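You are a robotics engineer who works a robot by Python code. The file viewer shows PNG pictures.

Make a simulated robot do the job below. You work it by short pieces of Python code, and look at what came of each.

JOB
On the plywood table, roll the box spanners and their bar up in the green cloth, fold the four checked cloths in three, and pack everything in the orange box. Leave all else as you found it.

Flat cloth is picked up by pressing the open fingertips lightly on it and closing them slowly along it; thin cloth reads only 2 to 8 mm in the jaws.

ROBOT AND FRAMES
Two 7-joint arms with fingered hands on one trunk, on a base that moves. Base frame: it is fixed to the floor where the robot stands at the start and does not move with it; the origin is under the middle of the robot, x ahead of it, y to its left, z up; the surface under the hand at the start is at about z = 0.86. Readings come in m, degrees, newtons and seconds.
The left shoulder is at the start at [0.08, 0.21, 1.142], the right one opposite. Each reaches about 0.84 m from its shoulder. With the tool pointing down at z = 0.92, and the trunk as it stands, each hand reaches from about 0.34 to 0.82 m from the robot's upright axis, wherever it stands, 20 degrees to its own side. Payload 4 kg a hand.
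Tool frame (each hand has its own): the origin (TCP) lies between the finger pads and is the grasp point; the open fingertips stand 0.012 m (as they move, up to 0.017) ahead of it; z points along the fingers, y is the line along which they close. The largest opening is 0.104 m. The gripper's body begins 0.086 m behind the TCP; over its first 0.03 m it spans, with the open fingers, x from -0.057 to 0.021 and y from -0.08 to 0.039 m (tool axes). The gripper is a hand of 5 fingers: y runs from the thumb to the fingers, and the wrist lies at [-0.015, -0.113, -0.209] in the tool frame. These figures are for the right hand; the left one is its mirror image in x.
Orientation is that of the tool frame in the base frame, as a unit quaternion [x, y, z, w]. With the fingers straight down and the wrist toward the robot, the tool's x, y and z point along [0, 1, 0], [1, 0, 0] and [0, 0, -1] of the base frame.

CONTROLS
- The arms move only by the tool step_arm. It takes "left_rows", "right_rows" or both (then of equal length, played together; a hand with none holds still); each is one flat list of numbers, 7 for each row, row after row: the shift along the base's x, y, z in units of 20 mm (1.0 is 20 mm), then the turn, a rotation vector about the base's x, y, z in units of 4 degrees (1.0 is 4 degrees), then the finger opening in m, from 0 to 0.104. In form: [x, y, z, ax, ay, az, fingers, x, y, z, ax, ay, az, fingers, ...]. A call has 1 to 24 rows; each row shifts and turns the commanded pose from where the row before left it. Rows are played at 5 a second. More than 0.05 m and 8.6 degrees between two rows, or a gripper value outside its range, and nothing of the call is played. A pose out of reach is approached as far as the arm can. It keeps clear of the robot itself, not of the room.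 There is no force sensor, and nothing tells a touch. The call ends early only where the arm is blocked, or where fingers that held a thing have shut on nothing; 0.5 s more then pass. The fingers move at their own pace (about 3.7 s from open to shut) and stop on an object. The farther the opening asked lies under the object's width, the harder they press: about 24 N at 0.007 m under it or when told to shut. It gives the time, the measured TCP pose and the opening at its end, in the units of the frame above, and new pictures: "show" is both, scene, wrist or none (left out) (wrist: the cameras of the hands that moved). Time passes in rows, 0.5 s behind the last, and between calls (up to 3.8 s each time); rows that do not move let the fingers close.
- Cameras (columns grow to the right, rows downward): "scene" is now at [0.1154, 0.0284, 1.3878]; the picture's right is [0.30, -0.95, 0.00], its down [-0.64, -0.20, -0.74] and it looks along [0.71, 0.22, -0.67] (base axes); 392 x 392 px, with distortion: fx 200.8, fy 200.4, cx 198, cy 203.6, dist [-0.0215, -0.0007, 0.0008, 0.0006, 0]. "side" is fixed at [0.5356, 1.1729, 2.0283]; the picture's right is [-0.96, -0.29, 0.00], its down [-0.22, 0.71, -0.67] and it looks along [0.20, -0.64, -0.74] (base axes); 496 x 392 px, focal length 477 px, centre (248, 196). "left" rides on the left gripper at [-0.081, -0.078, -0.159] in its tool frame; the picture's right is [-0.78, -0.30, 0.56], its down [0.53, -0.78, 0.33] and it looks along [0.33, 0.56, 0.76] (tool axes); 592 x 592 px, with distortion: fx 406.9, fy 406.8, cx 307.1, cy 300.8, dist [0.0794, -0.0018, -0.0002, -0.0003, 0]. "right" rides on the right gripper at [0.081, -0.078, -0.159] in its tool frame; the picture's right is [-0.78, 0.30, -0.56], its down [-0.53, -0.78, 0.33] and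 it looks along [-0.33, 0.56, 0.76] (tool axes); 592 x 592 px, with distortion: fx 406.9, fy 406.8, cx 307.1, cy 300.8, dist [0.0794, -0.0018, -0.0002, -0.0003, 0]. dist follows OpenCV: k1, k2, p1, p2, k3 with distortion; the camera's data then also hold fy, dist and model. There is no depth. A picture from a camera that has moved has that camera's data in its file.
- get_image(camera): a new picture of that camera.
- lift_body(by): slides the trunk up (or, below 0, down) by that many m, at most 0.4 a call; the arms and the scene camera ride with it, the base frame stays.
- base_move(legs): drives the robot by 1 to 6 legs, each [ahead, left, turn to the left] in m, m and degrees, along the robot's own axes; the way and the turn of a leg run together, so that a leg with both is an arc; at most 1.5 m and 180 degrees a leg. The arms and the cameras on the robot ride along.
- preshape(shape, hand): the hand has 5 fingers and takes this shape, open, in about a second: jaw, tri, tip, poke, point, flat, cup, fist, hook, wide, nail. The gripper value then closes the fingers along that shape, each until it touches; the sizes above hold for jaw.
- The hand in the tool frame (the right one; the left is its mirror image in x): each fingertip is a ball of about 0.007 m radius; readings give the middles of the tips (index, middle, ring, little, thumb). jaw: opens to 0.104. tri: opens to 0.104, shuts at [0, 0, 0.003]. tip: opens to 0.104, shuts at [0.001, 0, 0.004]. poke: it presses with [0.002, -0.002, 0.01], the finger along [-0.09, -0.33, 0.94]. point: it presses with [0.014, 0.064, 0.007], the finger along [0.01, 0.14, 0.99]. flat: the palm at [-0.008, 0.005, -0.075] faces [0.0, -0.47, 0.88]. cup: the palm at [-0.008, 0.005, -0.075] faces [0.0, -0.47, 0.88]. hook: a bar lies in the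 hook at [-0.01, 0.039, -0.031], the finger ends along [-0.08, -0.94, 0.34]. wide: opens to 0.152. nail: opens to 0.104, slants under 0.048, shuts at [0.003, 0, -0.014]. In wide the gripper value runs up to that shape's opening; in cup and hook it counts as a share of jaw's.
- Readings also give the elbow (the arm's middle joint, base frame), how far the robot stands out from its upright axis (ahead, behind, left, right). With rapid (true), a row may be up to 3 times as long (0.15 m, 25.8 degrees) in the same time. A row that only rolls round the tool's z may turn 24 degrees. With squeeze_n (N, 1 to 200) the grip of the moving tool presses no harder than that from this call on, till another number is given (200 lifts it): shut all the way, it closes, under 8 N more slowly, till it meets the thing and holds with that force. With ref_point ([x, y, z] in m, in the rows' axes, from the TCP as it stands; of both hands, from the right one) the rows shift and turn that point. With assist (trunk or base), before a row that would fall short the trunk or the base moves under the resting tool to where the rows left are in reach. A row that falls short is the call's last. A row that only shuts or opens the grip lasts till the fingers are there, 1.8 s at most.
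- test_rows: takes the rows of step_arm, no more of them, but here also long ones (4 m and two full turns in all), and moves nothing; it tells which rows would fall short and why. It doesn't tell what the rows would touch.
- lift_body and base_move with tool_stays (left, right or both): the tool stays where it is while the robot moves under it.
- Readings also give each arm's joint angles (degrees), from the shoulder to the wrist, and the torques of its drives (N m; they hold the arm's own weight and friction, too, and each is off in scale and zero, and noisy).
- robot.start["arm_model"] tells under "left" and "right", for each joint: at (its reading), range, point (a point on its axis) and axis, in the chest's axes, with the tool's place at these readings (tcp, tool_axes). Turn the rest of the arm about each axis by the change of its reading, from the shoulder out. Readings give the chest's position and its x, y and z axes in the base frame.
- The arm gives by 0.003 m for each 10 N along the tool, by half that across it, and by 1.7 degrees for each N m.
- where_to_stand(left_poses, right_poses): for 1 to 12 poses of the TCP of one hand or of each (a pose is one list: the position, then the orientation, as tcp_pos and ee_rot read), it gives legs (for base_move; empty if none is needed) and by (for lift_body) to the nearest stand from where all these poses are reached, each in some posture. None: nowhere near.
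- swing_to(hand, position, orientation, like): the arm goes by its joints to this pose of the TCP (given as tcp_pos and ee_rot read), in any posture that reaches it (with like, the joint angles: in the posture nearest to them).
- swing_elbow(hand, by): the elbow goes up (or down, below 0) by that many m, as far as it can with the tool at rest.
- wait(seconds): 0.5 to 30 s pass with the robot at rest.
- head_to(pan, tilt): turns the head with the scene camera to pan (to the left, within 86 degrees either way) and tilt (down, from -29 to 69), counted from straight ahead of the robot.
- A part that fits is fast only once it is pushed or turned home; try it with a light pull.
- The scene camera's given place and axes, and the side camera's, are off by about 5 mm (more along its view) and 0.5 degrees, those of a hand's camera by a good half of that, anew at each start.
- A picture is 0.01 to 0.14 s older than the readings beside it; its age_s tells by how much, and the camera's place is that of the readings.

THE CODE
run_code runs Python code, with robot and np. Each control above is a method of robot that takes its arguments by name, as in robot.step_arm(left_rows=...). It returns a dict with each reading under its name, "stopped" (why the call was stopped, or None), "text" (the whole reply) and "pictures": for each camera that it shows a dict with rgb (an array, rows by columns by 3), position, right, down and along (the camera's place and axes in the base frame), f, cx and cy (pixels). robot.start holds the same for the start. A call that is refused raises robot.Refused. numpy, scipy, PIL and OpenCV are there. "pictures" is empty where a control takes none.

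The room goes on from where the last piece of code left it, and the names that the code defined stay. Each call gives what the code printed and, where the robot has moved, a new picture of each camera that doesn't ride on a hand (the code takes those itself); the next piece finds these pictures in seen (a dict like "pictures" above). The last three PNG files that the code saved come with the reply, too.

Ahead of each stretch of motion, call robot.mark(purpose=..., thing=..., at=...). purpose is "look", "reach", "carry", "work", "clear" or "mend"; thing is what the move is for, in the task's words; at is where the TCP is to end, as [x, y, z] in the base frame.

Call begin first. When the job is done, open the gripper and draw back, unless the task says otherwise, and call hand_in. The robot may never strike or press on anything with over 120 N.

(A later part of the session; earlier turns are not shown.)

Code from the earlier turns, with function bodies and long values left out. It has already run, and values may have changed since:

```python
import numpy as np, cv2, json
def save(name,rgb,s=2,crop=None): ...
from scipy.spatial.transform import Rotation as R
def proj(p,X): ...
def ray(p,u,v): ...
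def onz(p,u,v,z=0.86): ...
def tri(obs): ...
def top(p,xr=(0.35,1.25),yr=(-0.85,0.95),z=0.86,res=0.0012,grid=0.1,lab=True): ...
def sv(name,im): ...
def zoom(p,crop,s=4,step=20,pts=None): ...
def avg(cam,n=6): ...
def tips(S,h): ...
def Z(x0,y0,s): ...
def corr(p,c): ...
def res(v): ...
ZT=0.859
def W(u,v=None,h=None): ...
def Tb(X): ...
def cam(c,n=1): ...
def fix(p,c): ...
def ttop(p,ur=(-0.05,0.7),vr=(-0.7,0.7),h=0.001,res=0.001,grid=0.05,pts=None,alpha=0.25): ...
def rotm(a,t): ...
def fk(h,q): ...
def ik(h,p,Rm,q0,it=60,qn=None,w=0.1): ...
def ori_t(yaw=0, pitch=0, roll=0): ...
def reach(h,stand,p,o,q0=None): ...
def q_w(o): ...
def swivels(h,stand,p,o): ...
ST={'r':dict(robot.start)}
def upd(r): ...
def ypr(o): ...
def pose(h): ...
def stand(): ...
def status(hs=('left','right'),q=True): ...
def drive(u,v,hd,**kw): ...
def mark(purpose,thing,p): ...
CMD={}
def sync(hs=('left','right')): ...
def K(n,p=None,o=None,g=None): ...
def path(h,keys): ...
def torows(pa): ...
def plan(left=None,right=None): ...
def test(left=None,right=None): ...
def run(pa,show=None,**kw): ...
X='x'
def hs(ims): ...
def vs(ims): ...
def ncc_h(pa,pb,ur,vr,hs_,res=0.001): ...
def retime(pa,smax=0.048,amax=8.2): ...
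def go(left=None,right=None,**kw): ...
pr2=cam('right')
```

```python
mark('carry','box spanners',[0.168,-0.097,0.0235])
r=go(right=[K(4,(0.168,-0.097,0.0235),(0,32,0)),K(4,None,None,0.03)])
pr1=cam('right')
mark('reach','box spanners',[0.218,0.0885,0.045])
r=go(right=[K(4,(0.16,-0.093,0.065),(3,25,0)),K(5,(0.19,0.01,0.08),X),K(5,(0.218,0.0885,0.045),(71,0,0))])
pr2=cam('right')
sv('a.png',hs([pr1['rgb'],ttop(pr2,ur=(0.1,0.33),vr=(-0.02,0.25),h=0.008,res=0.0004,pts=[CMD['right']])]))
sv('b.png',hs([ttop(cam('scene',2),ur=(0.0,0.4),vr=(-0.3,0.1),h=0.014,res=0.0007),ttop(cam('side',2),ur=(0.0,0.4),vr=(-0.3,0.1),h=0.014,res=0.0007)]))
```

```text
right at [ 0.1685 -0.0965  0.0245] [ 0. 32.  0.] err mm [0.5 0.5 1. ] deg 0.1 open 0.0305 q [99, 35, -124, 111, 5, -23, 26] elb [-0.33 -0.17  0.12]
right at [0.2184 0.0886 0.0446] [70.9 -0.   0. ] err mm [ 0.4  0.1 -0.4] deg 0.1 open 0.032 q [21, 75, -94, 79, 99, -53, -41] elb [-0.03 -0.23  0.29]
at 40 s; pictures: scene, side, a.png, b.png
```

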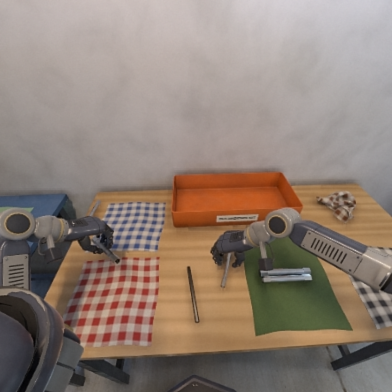

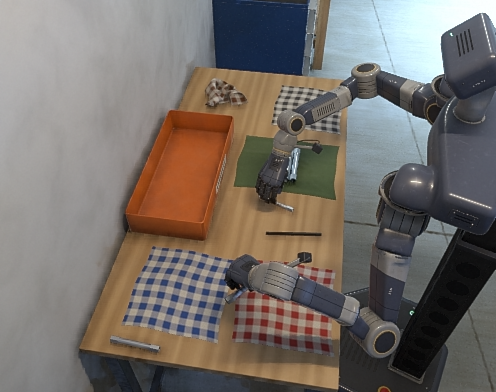

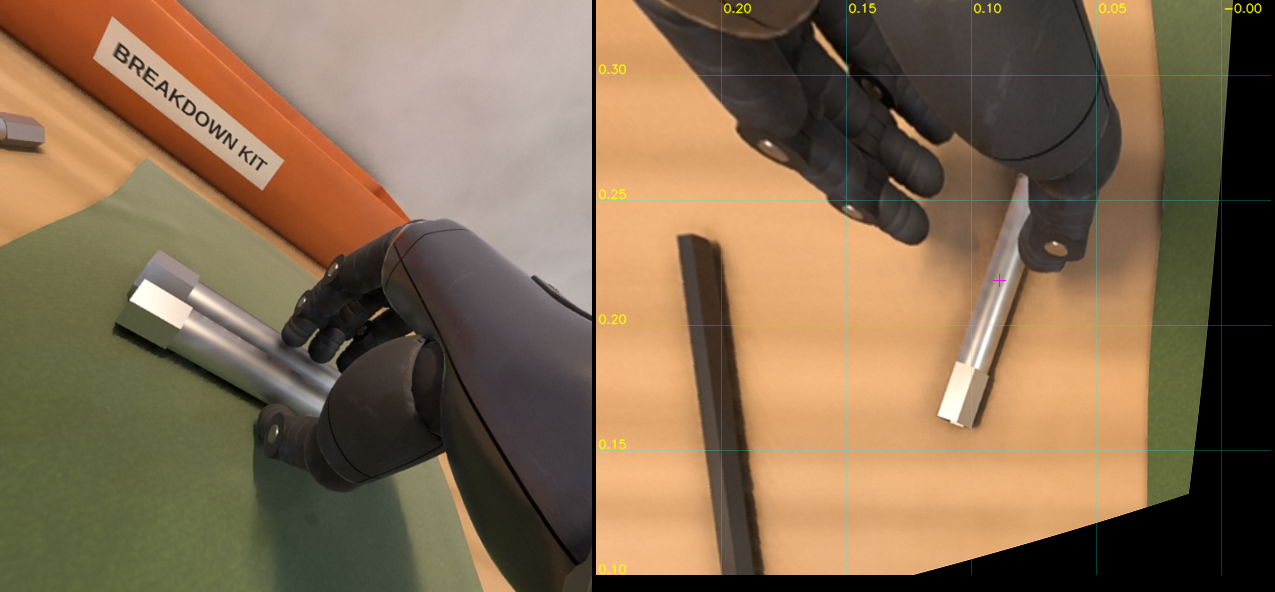

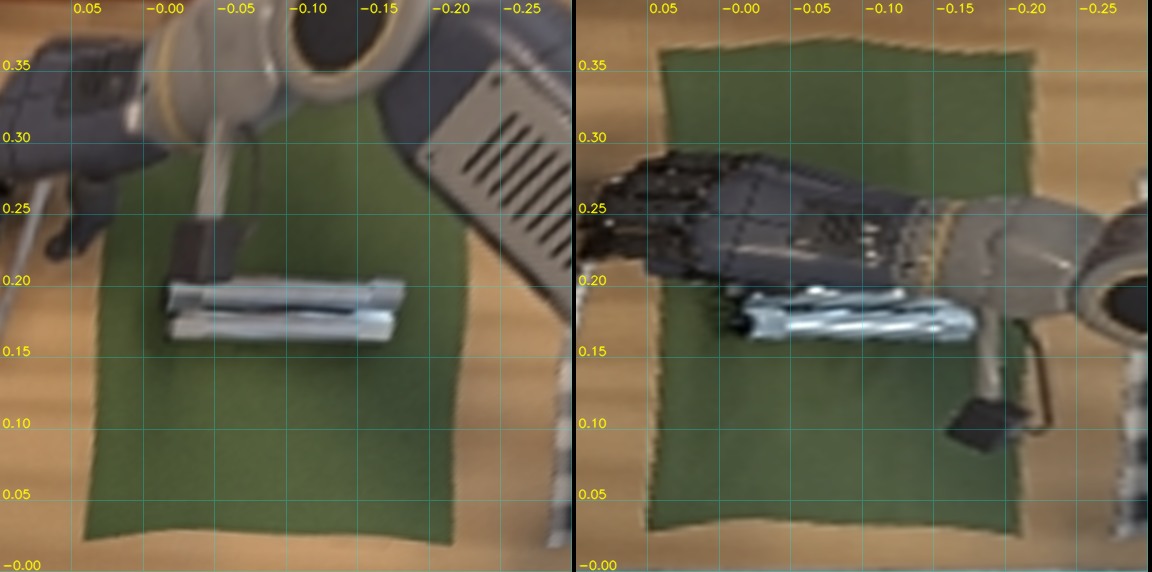

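```python
mark('reach','box spanners',[0.218,0.088,0.0118])
r=go(right=[K(5,(0.218,0.088,0.0118),(71.5,0,0),0.026),K(5,None,None,0.0)])
print(r['right_fingertips'])
mark('carry','box spanners',[0.1835,-0.097,0.05])
r=go(right=[K(3,(0.217,0.084,0.045),(69,0,0)),K(4,(0.2,0.0,0.065),X),K(6,(0.1835,-0.097,0.05),(0,3,0))])
pr2=cam('right')
sv('a.png',hs([pr2['rgb'],ttop(pr2,ur=(0.1,0.3),vr=(-0.22,0.05),h=0.014,res=0.0004,pts=[CMD['right']])]))
```

```text
right at [0.2188 0.0881 0.0132] [71.6 -0.   0.2] err mm [0.8 0.1 1.4] deg 0.3 open 0.0057 q [21, 71, -95, 76, 98, -51, -45] elb [-0.03 -0.22  0.27]
[[0.006, 0.0101, 0.0042], [-0.0112, 0.0082, 0.0036], [-0.0282, 0.0062, 0.0], [-0.0428, 0.0073, -0.0124], [0.0004, -0.0111, 0.0022]]
STOPPED stopped in row 8 (right hand): the held thing left the tool; the commanded pose is now the measured one
right at [0.2002 0.0018 0.0644] [42.5  1.2  0.2] err mm [16.7 98.8 14.4] deg 42.5 open 0.0 q [40, 81, -101, 96, 83, -42, -6] elb [-0.1  -0.29  0.32]
at 45 s; pictures: scene, side, a.png
```

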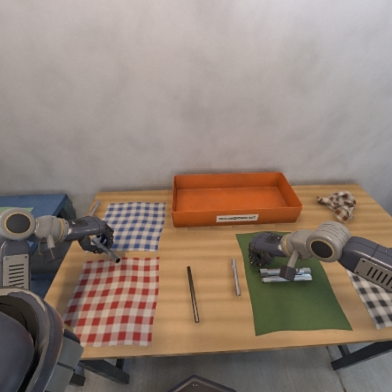

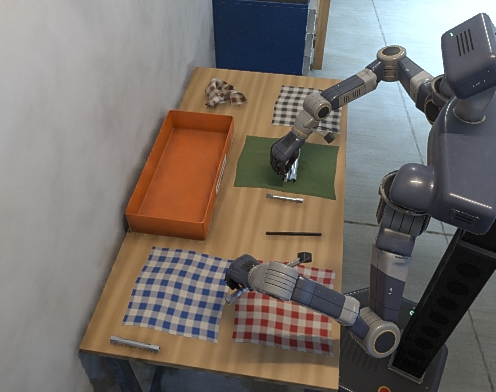

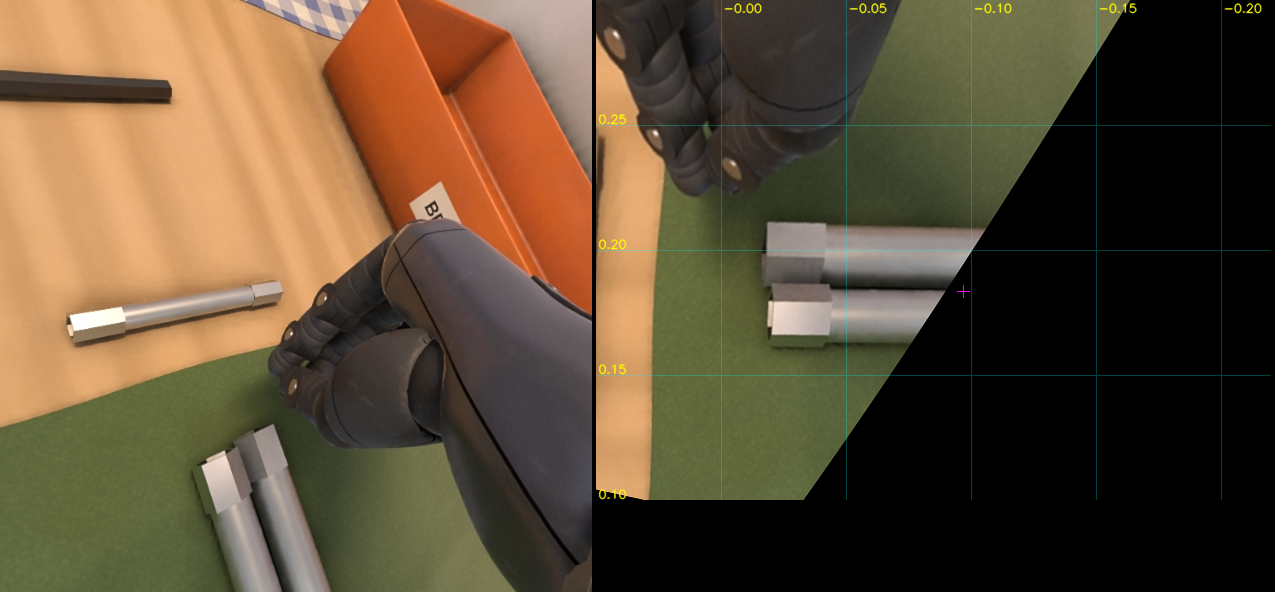

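```python
sync(['right']); print(CMD['right'])
sv('a.png',hs([ttop(pr2,ur=(0.1,0.3),vr=(0.0,0.25),h=0.007,res=0.0003,grid=0.02)]))
mark('mend','box spanners',[0.2,0.065,0.03])
r=upd(robot.preshape(shape='nail',hand='right')); print(r['right_opening'],r['right_fingertips']); status(['right'])
```

```text
[2.00202899e-01 1.84643247e-03 6.44000000e-02 4.24668739e+01
 1.15493853e+00 1.73779670e-01 0.00000000e+00]
0.0922 [[0.0031, 0.056, 0.0033], [-0.0099, -0.0037, -0.0453], [-0.0249, -0.007, -0.054], [-0.0369, -0.0084, -0.0578], [-0.0008, -0.0571, 0.0012]]
right [0.2003 0.0018 0.0646] [42.6  1.2  0.2] open 0.0922 elb [-0.1  -0.29  0.32] ('q', [40.0, 80.6, -100.6, 96.4, 83.4, -42.6, -6.3], 'tq', [-0.46, 10.79, 6.18, 1.91, 0.13, 0.91, -0.12])
t 46.1 stand [ -0.236   0.199 -19.8     0.08 ] stopped None
at 46 s; pictures: scene, side, a.png
```

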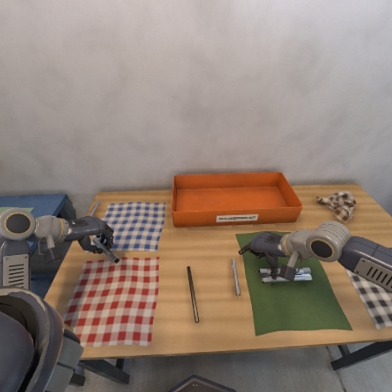

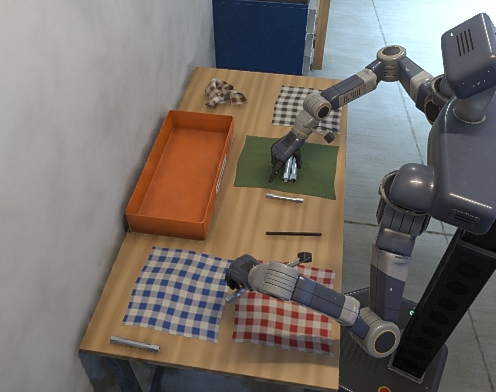

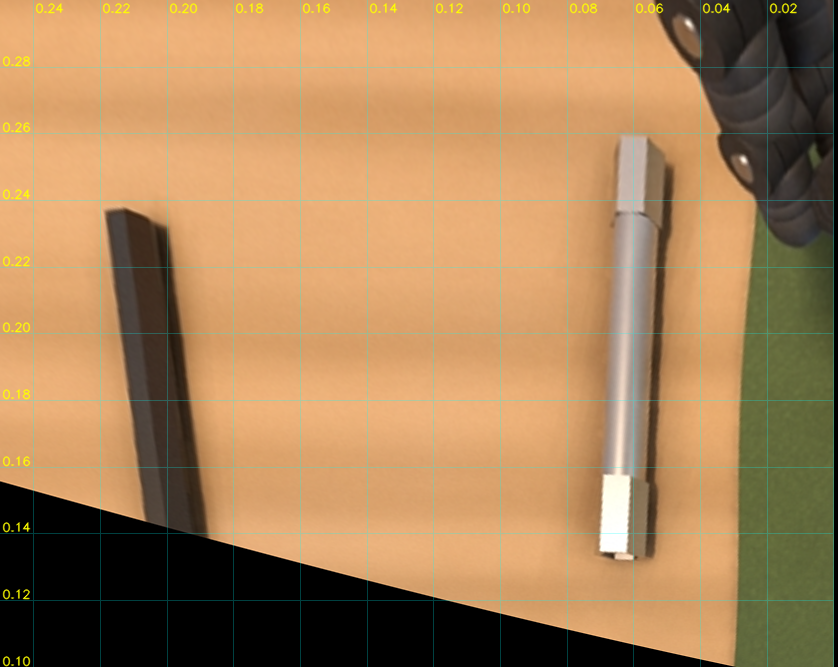

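```python
CMD['right'][6]=0.09
mark('mend','box spanners',[0.194,0.061,0.025])
r=go(right=[K(9,(0.194,0.061,0.042),(87.7,0,0),0.022),K(5,(0.194,0.061,0.022))])
print(r['right_fingertips'])
pr2=cam('right'); 
def tipsT(h):
    p,o=pose(h); return p+o.apply(np.array(ST['r'][h+'_fingertips']))
print(tipsT('right').round(4))
sv('a.png',hs([zoom(pr2,(100,200,450,550),2,0,proj(pr2,W(tipsT('right')))),ttop(pr2,ur=(0.1,0.3),vr=(0.0,0.15),h=0.007,res=0.0003,grid=0.02,pts=tipsT('right')[[0,4]])]))
```

```text
STOPPED stopped in row 5 (left hand): the held thing left the tool; the commanded pose is now the measured one
right at [0.1976 0.0338 0.0555] [66.5  0.8  0.3] err mm [  3.6 -27.2  33.5] deg 21.3 open 0.0307 q [33, 76, -96, 86, 100, -53, -41] elb [-0.07 -0.27  0.29]
[[0.0024, 0.0213, -0.0141], [-0.0077, -0.0026, -0.0468], [-0.0253, -0.0069, -0.0554], [-0.0363, -0.008, -0.0621], [0.0023, -0.0221, -0.0156]]
[[0.2039 0.0541 0.0699]
 [0.2036 0.0277 0.1022]
 [0.2181 0.0166 0.1107]
 [0.2277 0.0111 0.1173]
 [0.1867 0.0142 0.0708]]
at 48 s; pictures: scene, side, a.png
```

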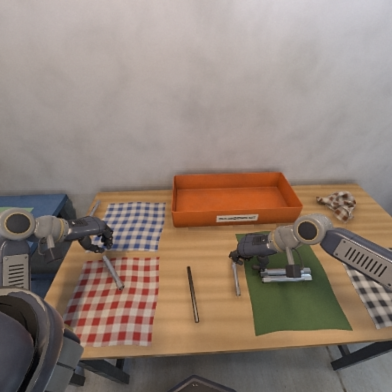

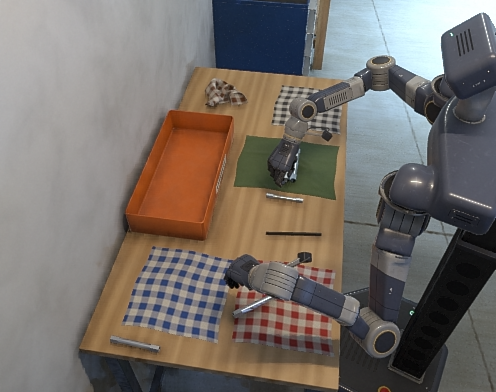

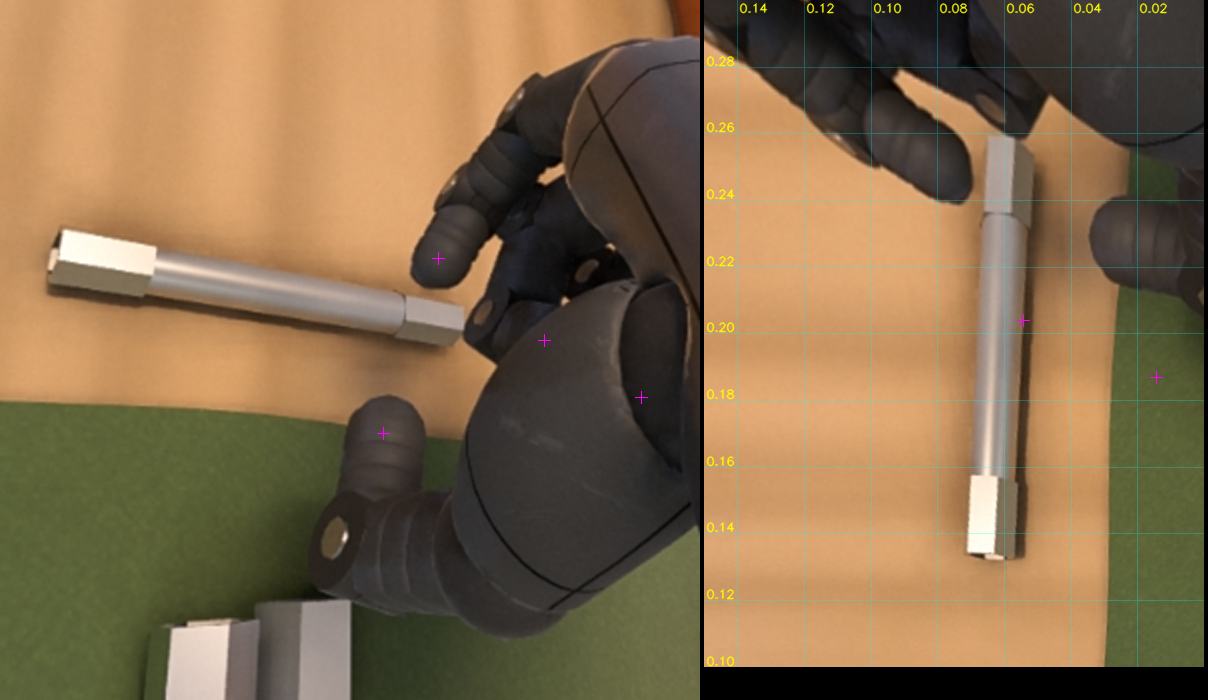

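```python
sync(); CMD['right'][6]=0.022; print(CMD)
r=go(right=[K(5,(0.194,0.061,0.03),(87.7,0,0),0.022),K(3,(0.194,0.061,0.008))])
print(tipsT('right').round(4))
pr2=cam('right'); pl2=cam('left')
sv('a.png',hs([zoom(pr2,(100,200,450,550),2,0,proj(pr2,W(tipsT('right')))),ttop(pr2,ur=(0.1,0.3),vr=(0.0,0.15),h=0.007,res=0.0003,grid=0.02,pts=tipsT('right')[[0,4]])]))
sv('b.png',hs([pl2['rgb'],ttop(pl2,ur=(0.1,0.35),vr=(0.33,0.6),h=0.0115,res=0.0004,pts=[CMD['left']])]))
sv('c.png',hs([ttop(cam('scene',2),ur=(0.0,0.35),vr=(0.3,0.65),h=0.0115,res=0.0006),ttop(cam('side',2),ur=(0.0,0.35),vr=(0.3,0.65),h=0.0115,res=0.0006)]))
```

```text
{'left': array([ 2.48563443e-01,  4.59517600e-01,  1.11200000e-01, -4.48802390e+01,
        5.17931338e+00,  1.12148104e-01,  6.30000000e-03]), 'right': array([1.97614636e-01, 3.37932773e-02, 5.55000000e-02, 6.64559172e+01,
       7.62857257e-01, 3.36741512e-01, 2.20000000e-02])}
right at [0.194  0.0611 0.0082] [87.6  0.2  0.3] err mm [-0.   0.1  0.2] deg 0.4 open 0.0227 q [23, 70, -94, 73, 106, -62, -67] elb [-0.04 -0.23  0.26]
[[0.1917 0.0791 0.0222]
 [0.2039 0.0561 0.0547]
 [0.2188 0.0532 0.0627]
 [0.2303 0.0513 0.0701]
 [0.1894 0.0425 0.0238]]
at 50 s; pictures: scene, side, a.png, b.png, c.png
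```

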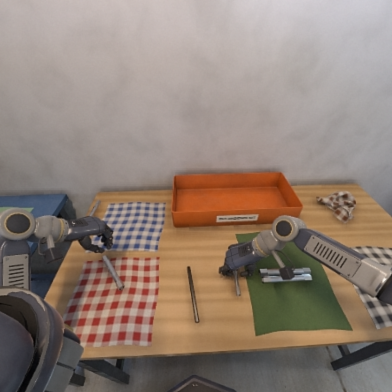

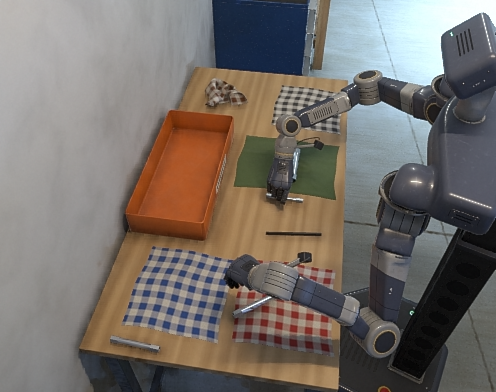

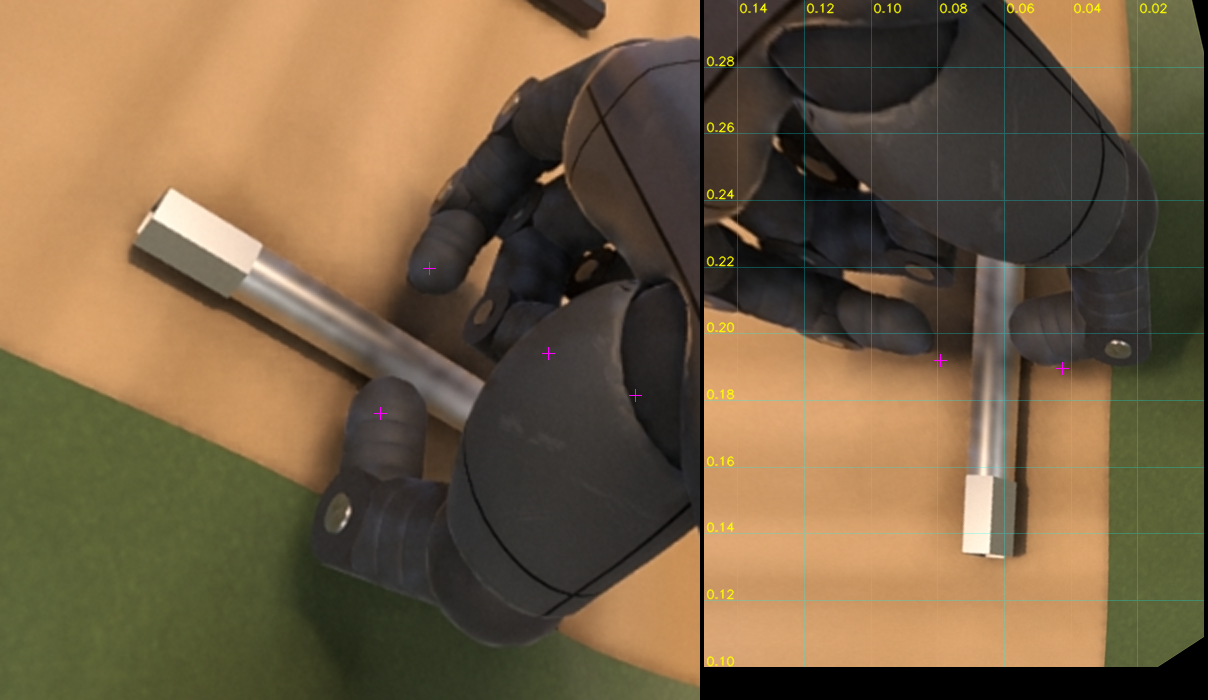

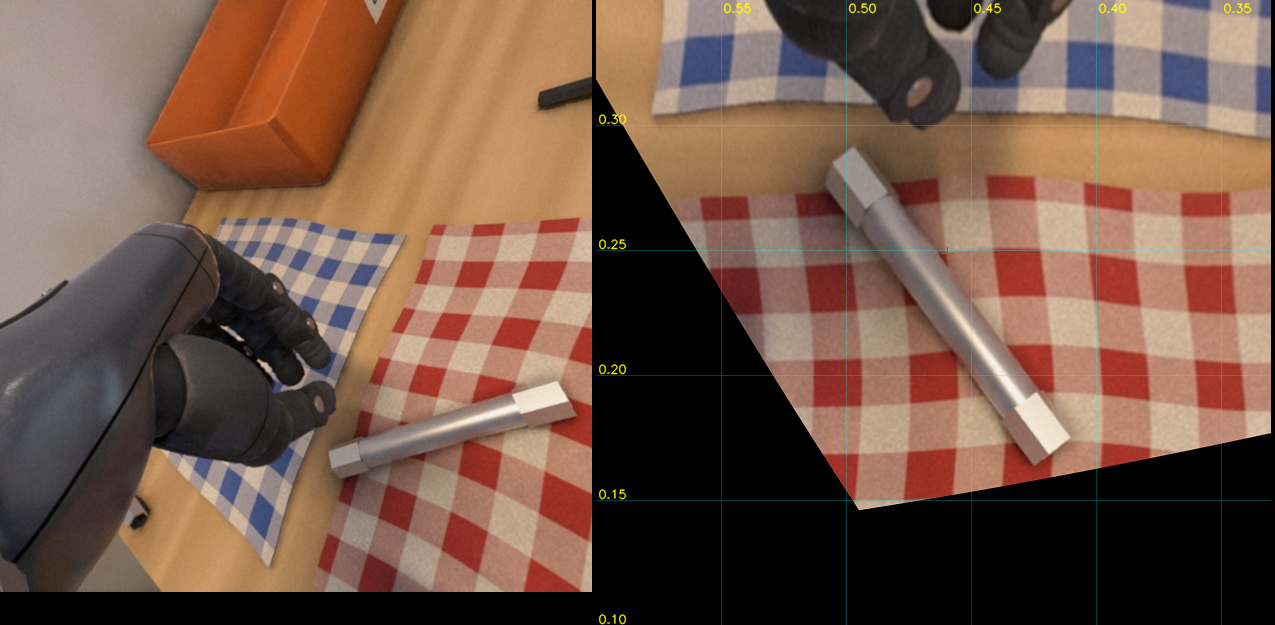

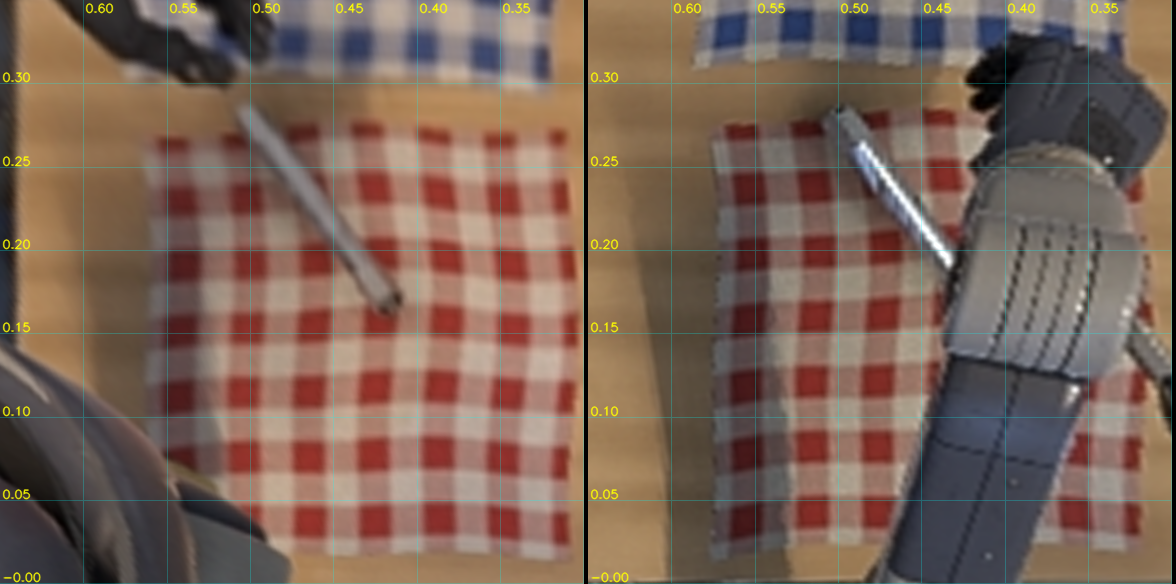

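```python
mark('mend','box spanners',[0.197,0.0615,-0.009])
r=go(right=[K(4,(0.197,0.0615,-0.009))])
print(tipsT('right')[[0,4]].round(4), r['right_joint torques'])
r=go(right=[K(1,None,None,0.0)],squeeze_n=7)
print(tipsT('right')[[0,4]].round(4), r['right_joint torques'])
pr2=cam('right')
sv('a.png',hs([zoom(pr2,(100,200,450,550),2,0,proj(pr2,W(tipsT('right'))))]))
```

```text
right at [ 0.1964  0.0617 -0.0066] [87.5  0.4  0.2] err mm [-0.6  0.2  2.4] deg 0.5 open 0.0232 q [22, 68, -94, 71, 105, -61, -68] elb [-0.04 -0.22  0.25]
[[0.1941 0.0796 0.0074]
 [0.1917 0.0431 0.009 ]] [-1.13, 10.18, 4.63, 1.94, 0.32, 0.56, -0.25]
right at [ 0.1971  0.0628 -0.0066] [87.8  0.4  0.2] err mm [0.1 1.3 2.4] deg 0.4 open 0.0097 q [22, 68, -94, 71, 105, -62, -69] elb [-0.04 -0.22  0.25]
[[0.1934 0.0731 0.0088]
 [0.1936 0.0494 0.0093]] [0.07, 10.95, 2.92, 1.78, -0.16, -0.42, -0.13]
at 53 s; pictures: scene, side, a.png
```

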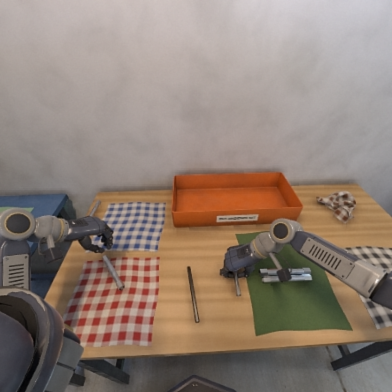

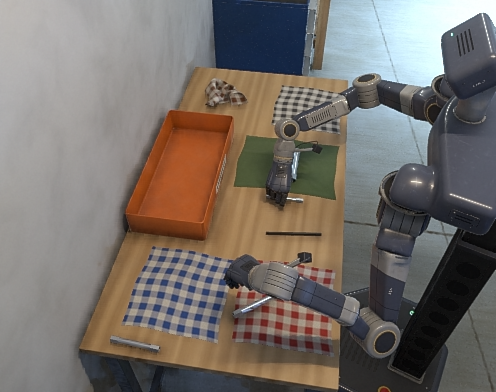

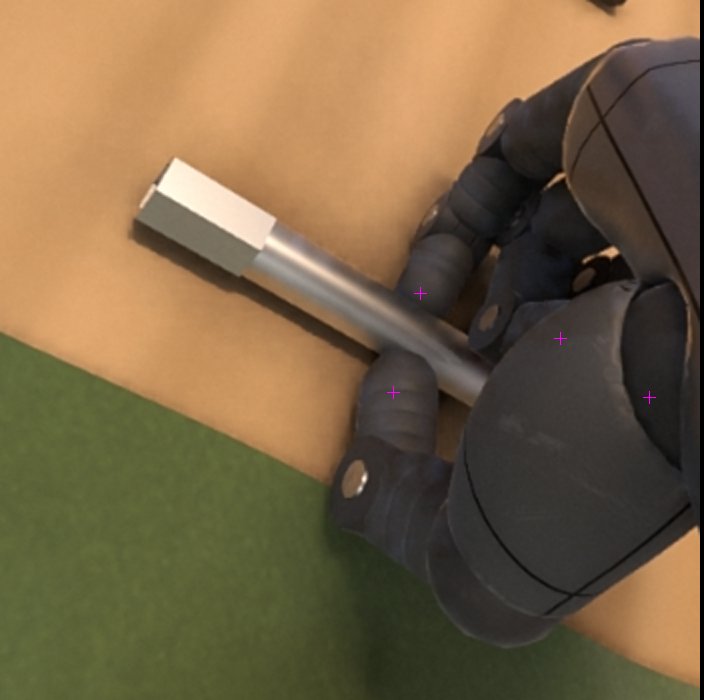

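```python
mark('carry','box spanners',[0.1835,-0.1,0.019])
r=go(right=[K(3,(0.197,0.0615,0.012)),K(3,(0.195,0.04,0.04),X),K(5,(0.186,-0.07,0.043),X),K(3,(0.1835,-0.1,0.034),(0,0,0))])
pr2=cam('right')
sv('a.png',hs([pr2['rgb'],ttop(pr2,ur=(0.1,0.3),vr=(-0.22,0.05),h=0.014,res=0.0004,pts=[CMD['right']])]))
print(tipsT('right')[[0,4]].round(4))
```

```text
right at [ 0.1833 -0.101   0.0347] [0.2 0.1 0.1] err mm [-0.2 -1.   0.7] deg 0.3 open 0.0075 q [53, 74, -104, 105, 44, -52, 46] elb [-0.16 -0.31  0.28]
[[ 0.1939 -0.0971  0.0482]
 [ 0.1704 -0.099   0.0494]]
at 56 s; pictures: scene, side, a.png
```

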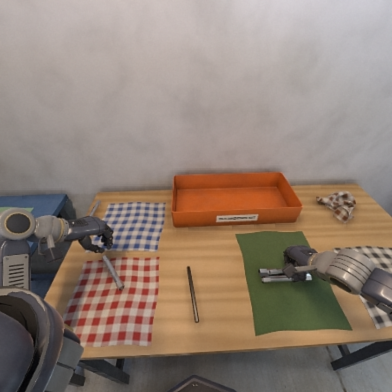

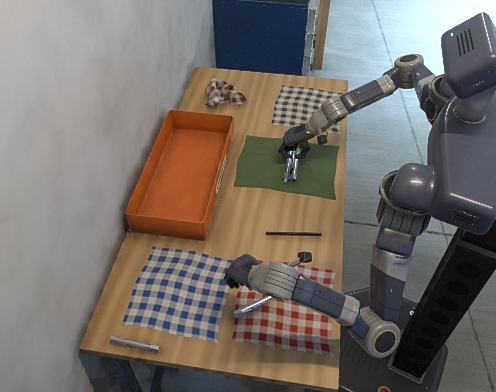

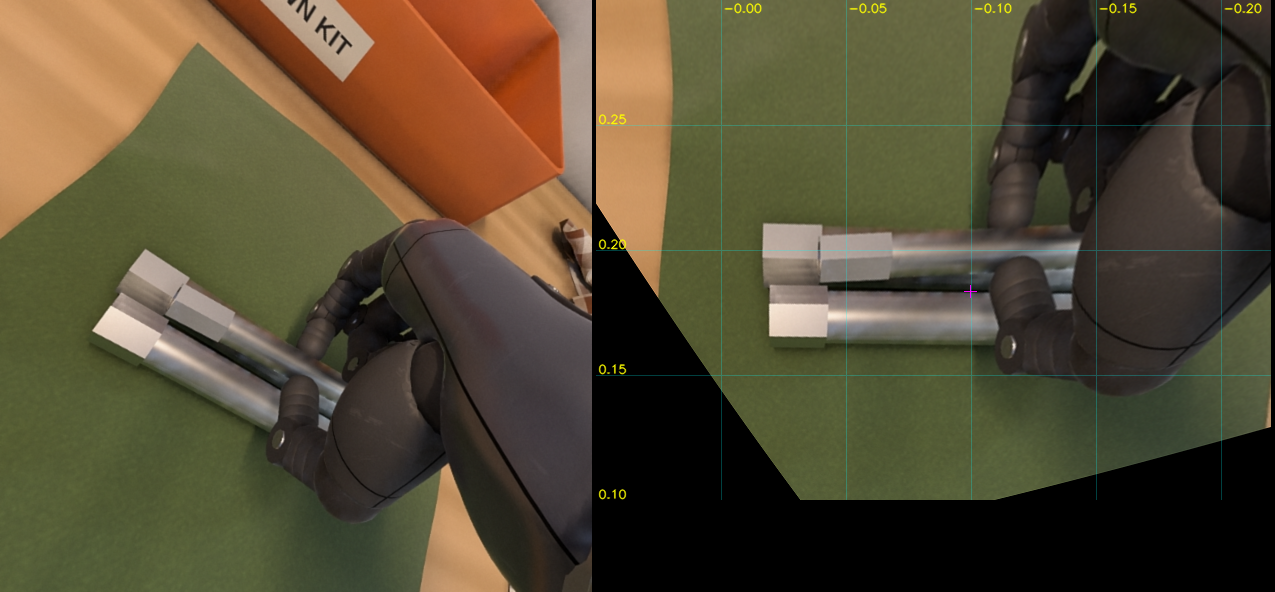

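```python
mark('carry','box spanners',[0.185,-0.1,0.0185])
r=go(right=[K(3,(0.185,-0.1,0.0185),(-1,0,0)),K(4,None,None,0.024)])
pr1=cam('right')
mark('clear','box spanners',[0.2,-0.36,0.12])
r=go(right=[K(3,(0.185,-0.105,0.055)),K(7,(0.2,-0.36,0.12),(10,0,0))])
sv('a.png',hs([pr1['rgb'],ttop(cam('scene',2),ur=(0.0,0.4),vr=(-0.3,0.1),h=0.014,res=0.0007)]))
st=stand(); print(swivels('left',st,[0.227,0.4595,0.013],ori_t(-54)))
status(['left'])
test(left=[K(8,(0.227,0.4595,0.013),(-54,0,0),0.03),K(3,(0.227,0.45,0.06)),K(12,(0.147,-0.097,0.04),(0,28,0))])
```

```text
right at [ 0.1844 -0.1002  0.0185] [-0.6  0.   0.2] err mm [-0.6 -0.2 -0. ] deg 0.4 open 0.0238 q [53, 71, -105, 103, 41, -52, 47] elb [-0.16 -0.3   0.27]
right at [ 0.199  -0.3607  0.1195] [10. -0.  0.] err mm [-1.  -0.7 -0.5] deg 0.0 open 0.0238 q [61, 83, -85, 63, 101, -59, -34] elb [-0.2  -0.32  0.32]
[([104, 29, -64, 100, 62, -94, -59], [-0.1, 0.51, 0.1])]
left [0.2479 0.4585 0.1117] [-44.9   5.2   0.1] open 0.0063 elb [-0.07  0.55  0.12] ('q', [97.4, 37.9, -52.5, 108.2, 69.8, -96.4, -39.4], 'tq', [0.08, 7.73, 2.83, 4.25, 0.63, 0.75, -0.04])
t 61.3 stand [ -0.236   0.199 -19.8     0.078] stopped None
left rows 23 max step 0.061 6.8
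every row is in reach
left fingertips at the last pose, as now bent (base frame): [[0.713, -0.016, 0.901], [0.71, 0.001, 0.901], [0.706, 0.017, 0.904], [0.7, 0.032, 0.916], [0.694, -0.013, 0.892]]
at 61 s; pictures: scene, side, a.png
```

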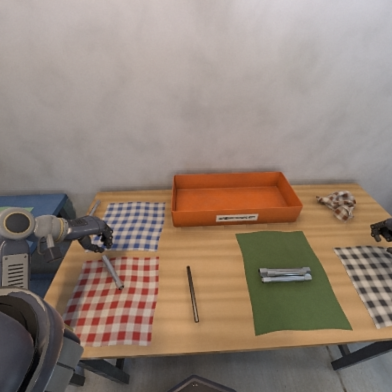

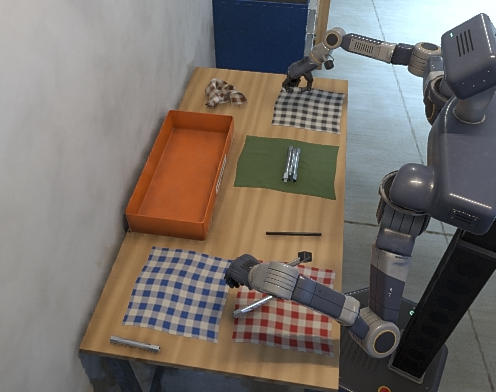

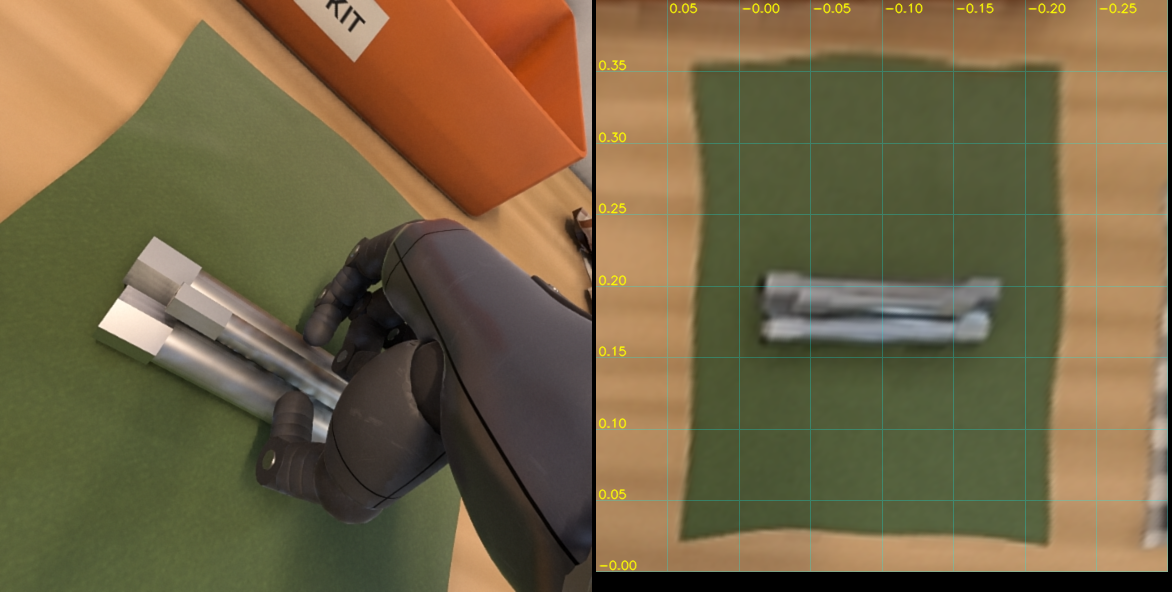

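```python
def sim(left=None,right=None,q0=None,every=3):
    pa=retime(plan(left,right)); su,sv_,sy,lift=stand()
    Rb=R.from_euler('z',sy,degrees=True).inv(); c=np.array([su,sv_,1.142+lift-ZT])
    for h,p in pa.items():
        q=np.array(ST['r'][h+'_joint angles'] if q0 is None else q0,float)
        for i,x in enumerate(p):
            q,e,pts=ik(h,Rb.apply(x[:3]-c),(Rb*ori_t(*x[3:6])).as_matrix(),q,it=15)
            if i%every==0 or i==len(p)-1: print(h,i,x[:3].round(2),q.round().astype(int),'e %.3f'%e,'elb',(Rb.inv().apply(pts[3])+c).round(2),'wr',(Rb.inv().apply(pts[5])+c).round(2))
CMD['left'][6]=0.006
sim(left=[K(8,(0.227,0.4595,0.013),(-54,0,0),0.03),K(3,(0.227,0.45,0.06)),K(7,(0.2,0.15,0.09),(-15,5,0)),K(7,(0.147,-0.097,0.04),(0,28,0))])
```

```text
left 0 [0.25 0.46 0.11] [ 97  39 -52 106  70 -96 -40] e 0.000 elb [-0.07  0.55  0.12] wr [0.17 0.56 0.31]
left 3 [0.24 0.46 0.08] [ 99  35 -56 105  67 -96 -46] e 0.000 elb [-0.08  0.53  0.11] wr [0.17 0.56 0.28]
left 6 [0.23 0.46 0.03] [102  31 -60 102  63 -95 -55] e 0.000 elb [-0.09  0.51  0.1 ] wr [0.17 0.56 0.24]
left 9 [0.23 0.46 0.02] [103  30 -62 101  62 -95 -58] e 0.000 elb [-0.09  0.51  0.1 ] wr [0.17 0.56 0.23]
left 12 [0.23 0.44 0.06] [ 99  32 -60 108  64 -98 -47] e 0.000 elb [-0.08  0.52  0.1 ] wr [0.17 0.53 0.27]
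left 15 [0.22 0.32 0.08] [ 91  20 -70 126  38 -94 -17] e 0.000 elb [-0.08  0.46  0.08] wr [0.13 0.4  0.28]
left 18 [0.2  0.18 0.09] [ 48  23 -74 127   1 -97  33] e 0.000 elb [-0.    0.44  0.08] wr [0.09 0.24 0.29]
left 21 [0.18 0.06 0.08] [   9   33  -70  109  -15 -105   67] e 0.000 elb [0.07 0.36 0.11] wr [0.03 0.1  0.26]
left 24 [ 0.16 -0.05  0.05] [ -23   44  -65   79  -22 -107   90] e 0.000 elb [0.07 0.25 0.14] wr [-0.03 -0.03  0.2 ]
left 26 [ 0.15 -0.1   0.04] [ -35   48  -63   63  -22 -105   97] e 0.000 elb [0.05 0.2  0.16] wr [-0.05 -0.08  0.17]
at 61 s; pictures: none, as the robot has not moved
```

```python
mark('mend','box spanners',[0.227,0.4595,0.0135])
r=go(left=[K(5,(0.228,0.4595,0.05),(-54,1,0),0.03),K(4,(0.2275,0.4595,0.0135))],squeeze_n=12)
print(tipsT('left').round(4))
pl1=cam('left')
r=go(left=[K(5,None,None,0.0)],squeeze_n=12)
print(tipsT('left').round(4))
pl2=cam('left')
sv('a.png',hs([pl1['rgb'],pl2['rgb']]))
```

```text
left at [0.2272 0.4591 0.014 ] [-54.    1.    0.3] err mm [-0.3 -0.4  0.5] deg 0.3 open 0.0315 q [97, 22, -50, 101, 56, -100, -64] elb [-0.08  0.47  0.08]
[[0.2349 0.4383 0.0094]
 [0.2485 0.4483 0.0102]
 [0.2635 0.4576 0.0147]
 [0.2759 0.4647 0.0266]
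 [0.214  0.4789 0.0096]]
left at [0.2271 0.4593 0.0144] [-54.    1.    0.3] err mm [-0.4 -0.2  0.9] deg 0.3 open 0.011 q [97, 22, -50, 101, 56, -100, -64] elb [-0.08  0.47  0.08]
[[0.2295 0.4456 0.0099]
 [0.2428 0.457  0.0104]
 [0.2548 0.4687 0.0145]
 [0.2666 0.478  0.0266]
 [0.2165 0.472  0.0111]]
at 67 s; pictures: scene, side, a.png
```

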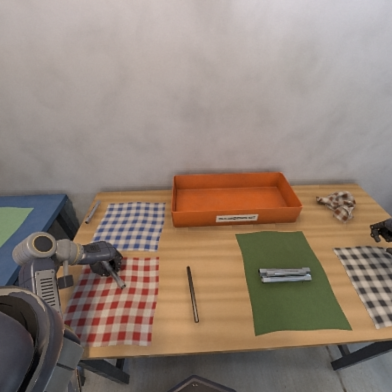

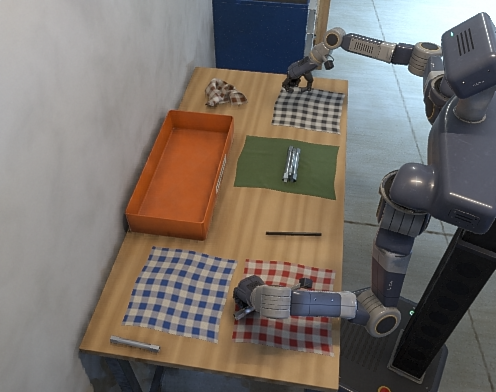

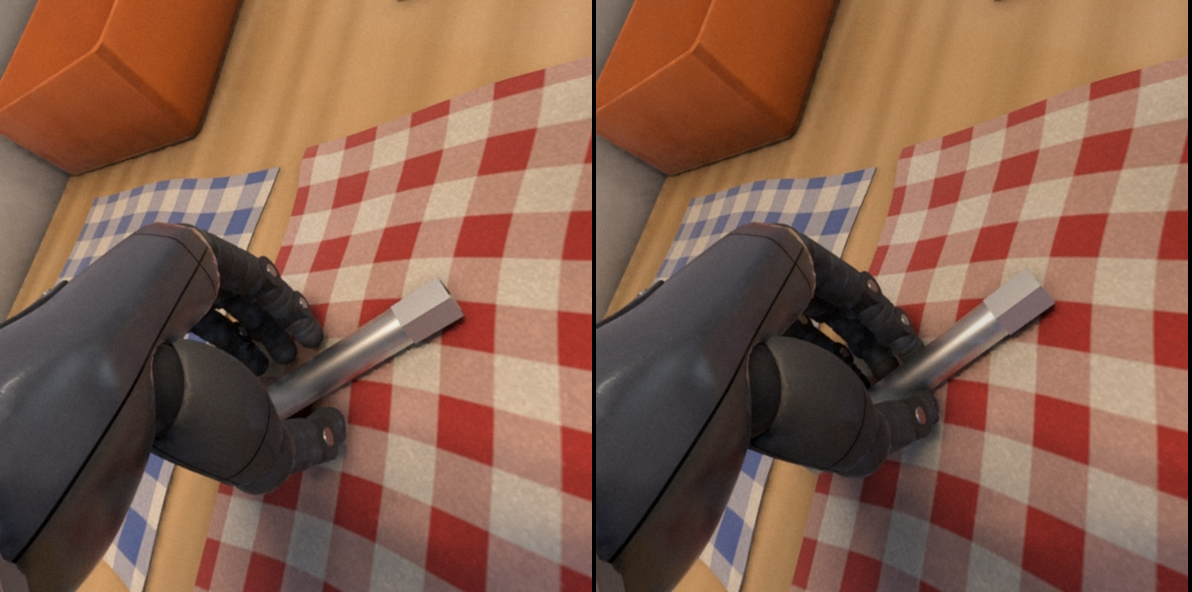

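```python
mark('carry','box spanners',[0.145,-0.097,0.045])
r=go(left=[K(3,(0.23,0.455,0.045)),K(4,(0.28,0.37,0.10),(-35,0,0))],squeeze_n=12)
if Tb(r['left_elbow'])[2]<0.13:
    r=upd(robot.swing_elbow(hand='left',by=0.06)); status(['left'])
r=go(left=[K(6,(0.24,0.14,0.11),(-12,3,0)),K(8,(0.145,-0.097,0.045),(0,27,0))],squeeze_n=12)
pl2=cam('left')
sv('a.png',hs([pl2['rgb'],ttop(pl2,ur=(0.1,0.3),vr=(-0.22,0.05),h=0.014,res=0.0004,pts=[CMD['left']])]))
sv('b.png',hs([ttop(cam('scene',2),ur=(0.0,0.4),vr=(-0.3,0.1),h=0.04,res=0.0007),cam('right')['rgb']]))
```

```text
left at [0.2801 0.3701 0.1007] [-35.3  -0.    0. ] err mm [0.1 0.1 0.7] deg 0.3 open 0.0107 q [74, 32, -48, 113, 46, -96, -18] elb [-0.02  0.5   0.1 ]
left [0.2801 0.3705 0.1007] [-34.9  -0.1   0.1] open 0.0103 elb [-0.03  0.59  0.17] ('q', [89.2, 49.8, -73.9, 113.1, 58.7, -79.8, -5.2], 'tq', [0.2, 7.73, 4.23, 3.93, 0.24, 1.1, -0.07])
t 69.5 stand [ -0.236   0.199 -19.8     0.081] stopped None
left at [ 0.1448 -0.0981  0.0448] [-0.3 26.9  0. ] err mm [-0.2 -1.1 -0.2] deg 0.3 open 0.0103 q [-33, 55, -74, 64, -9, -108, 103] elb [0.07 0.19 0.19]
at 73 s; pictures: scene, side, a.png, b.png
```

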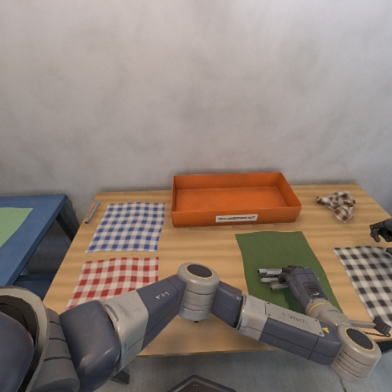

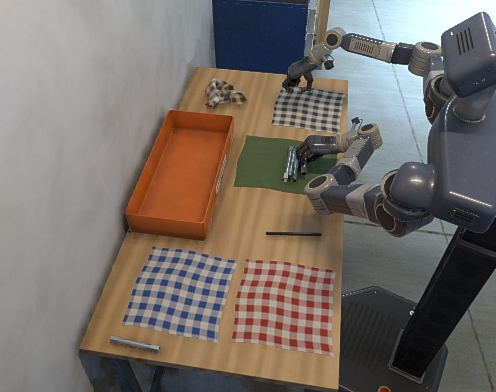

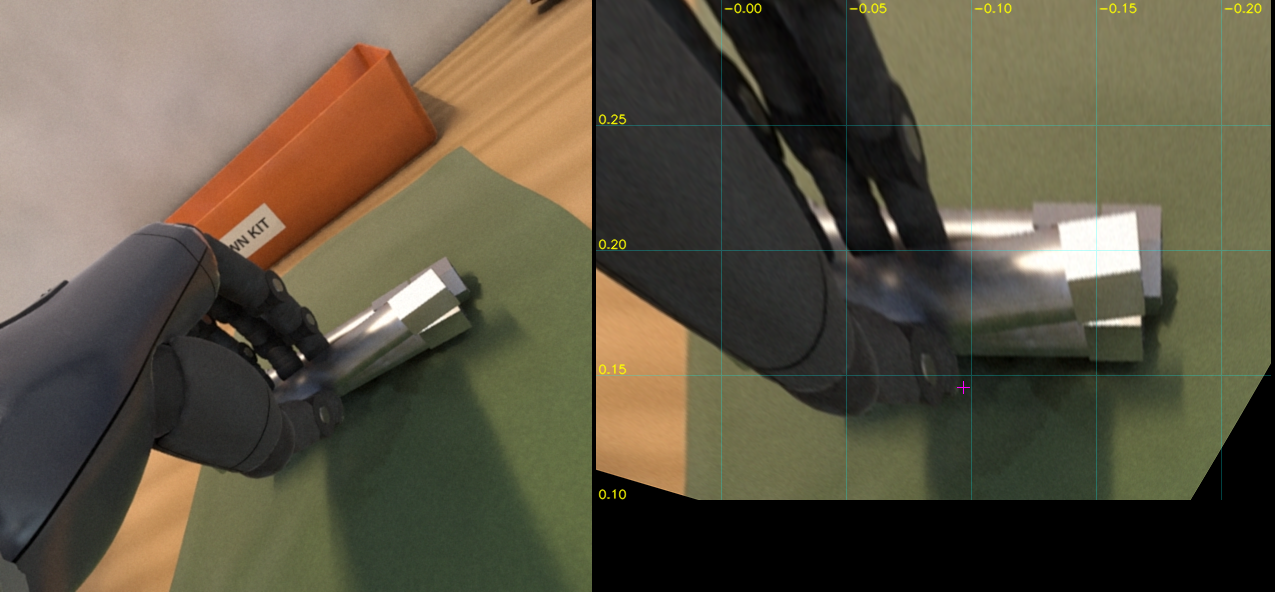

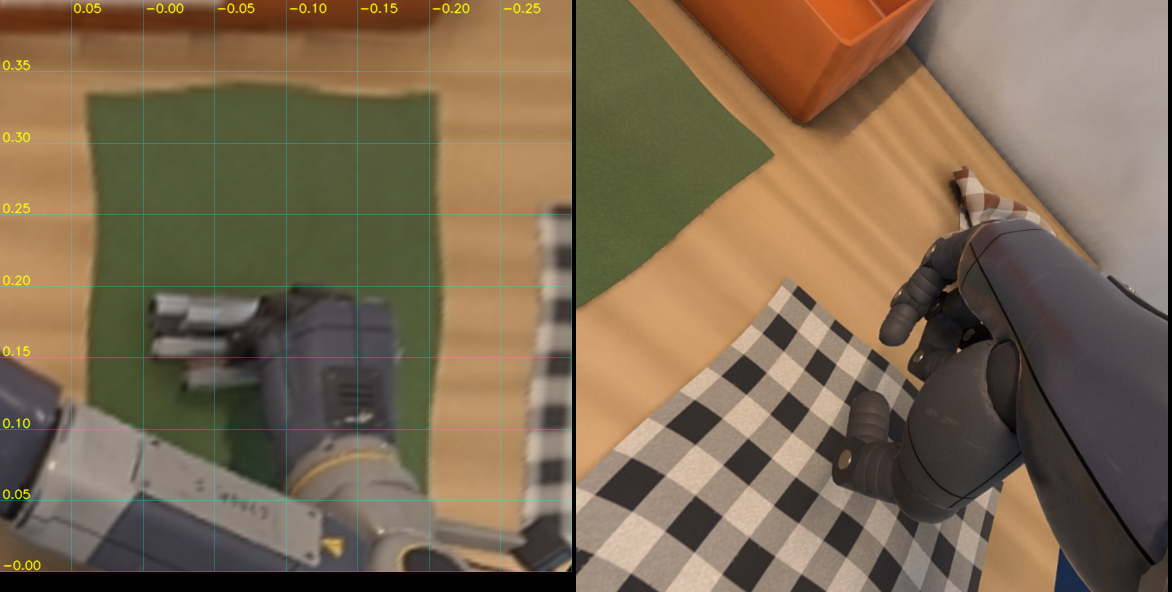

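```python
mark('carry','box spanners',[0.1475,-0.097,0.024])
r=go(left=[K(4,(0.1475,-0.096,0.0235),(-5,30,0)),K(4,None,None,0.028)],squeeze_n=12)
pl1=cam('left')
sv('a.png',hs([pl1['rgb'],ttop(pl1,ur=(0.1,0.3),vr=(-0.22,0.05),h=0.014,res=0.0004,pts=[CMD['left']])]))
kl=[K(4,(0.14,-0.09,0.07),(-2,22,0)),K(6,(0.27,0.12,0.15),X),K(6,(0.43,0.42,0.15),X),K(6,(0.505,0.62,0.06),(87,0,-10),0.03)]
sim(left=kl); test(left=kl)
```

```text
left at [ 0.1471 -0.0977  0.0242] [-5.  30.1  0. ] err mm [-0.4 -1.7  0.7] deg 0.1 open 0.026 q [-30, 52, -80, 65, -12, -104, 105] elb [0.08 0.21 0.18]
left 0 [ 0.15 -0.1   0.02] [ -29   52  -80   65  -12 -103  105] e 0.000 elb [0.08 0.21 0.18] wr [-0.05 -0.06  0.15]
left 3 [ 0.14 -0.09  0.06] [ -28   55  -75   70   -7 -108  100] e 0.000 elb [0.09 0.2  0.19] wr [-0.05 -0.07  0.2 ]
left 6 [ 0.17 -0.05  0.1 ] [ -20   56  -71   81   -4 -113   95] e 0.018 elb [0.11 0.23 0.19] wr [-0.01 -0.04  0.26]
left 9 [0.23 0.06 0.14] [  -7   48  -55   95  -17 -113   79] e 0.065 elb [0.11 0.29 0.15] wr [0.07 0.03 0.31]
left 12 [0.3  0.18 0.15] [  -9   36  -19  100  -39 -113   57] e 0.011 elb [0.05 0.29 0.11] wr [0.16 0.12 0.33]
left 15 [0.37 0.3  0.15] [   4   39  -10   95  -36 -109   54] e 0.000 elb [0.08 0.32 0.12] wr [0.25 0.22 0.34]
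left 18 [0.43 0.43 0.15] [  16   47   -2   80  -35 -101   56] e 0.000 elb [0.11 0.35 0.15] wr [0.34 0.33 0.34]
left 21 [0.48 0.54 0.1 ] [ 26  55   4  57 -36 -88  66] e 0.000 elb [0.14 0.39 0.17] wr [0.41 0.44 0.3 ]
left 24 [0.5  0.62 0.06] [ 33  64   6  31 -38 -75  77] e 0.000 elb [0.16 0.43 0.22] wr [0.45 0.51 0.26]
left rows 22 max step 0.06 6.6
every row is in reach
left fingertips at the last pose, as now bent (base frame): [[0.963, 0.769, 0.916], [0.947, 0.767, 0.913], [0.929, 0.766, 0.914], [0.913, 0.768, 0.924], [0.961, 0.726, 0.916]]
at 76 s; pictures: scene, side, a.png
```

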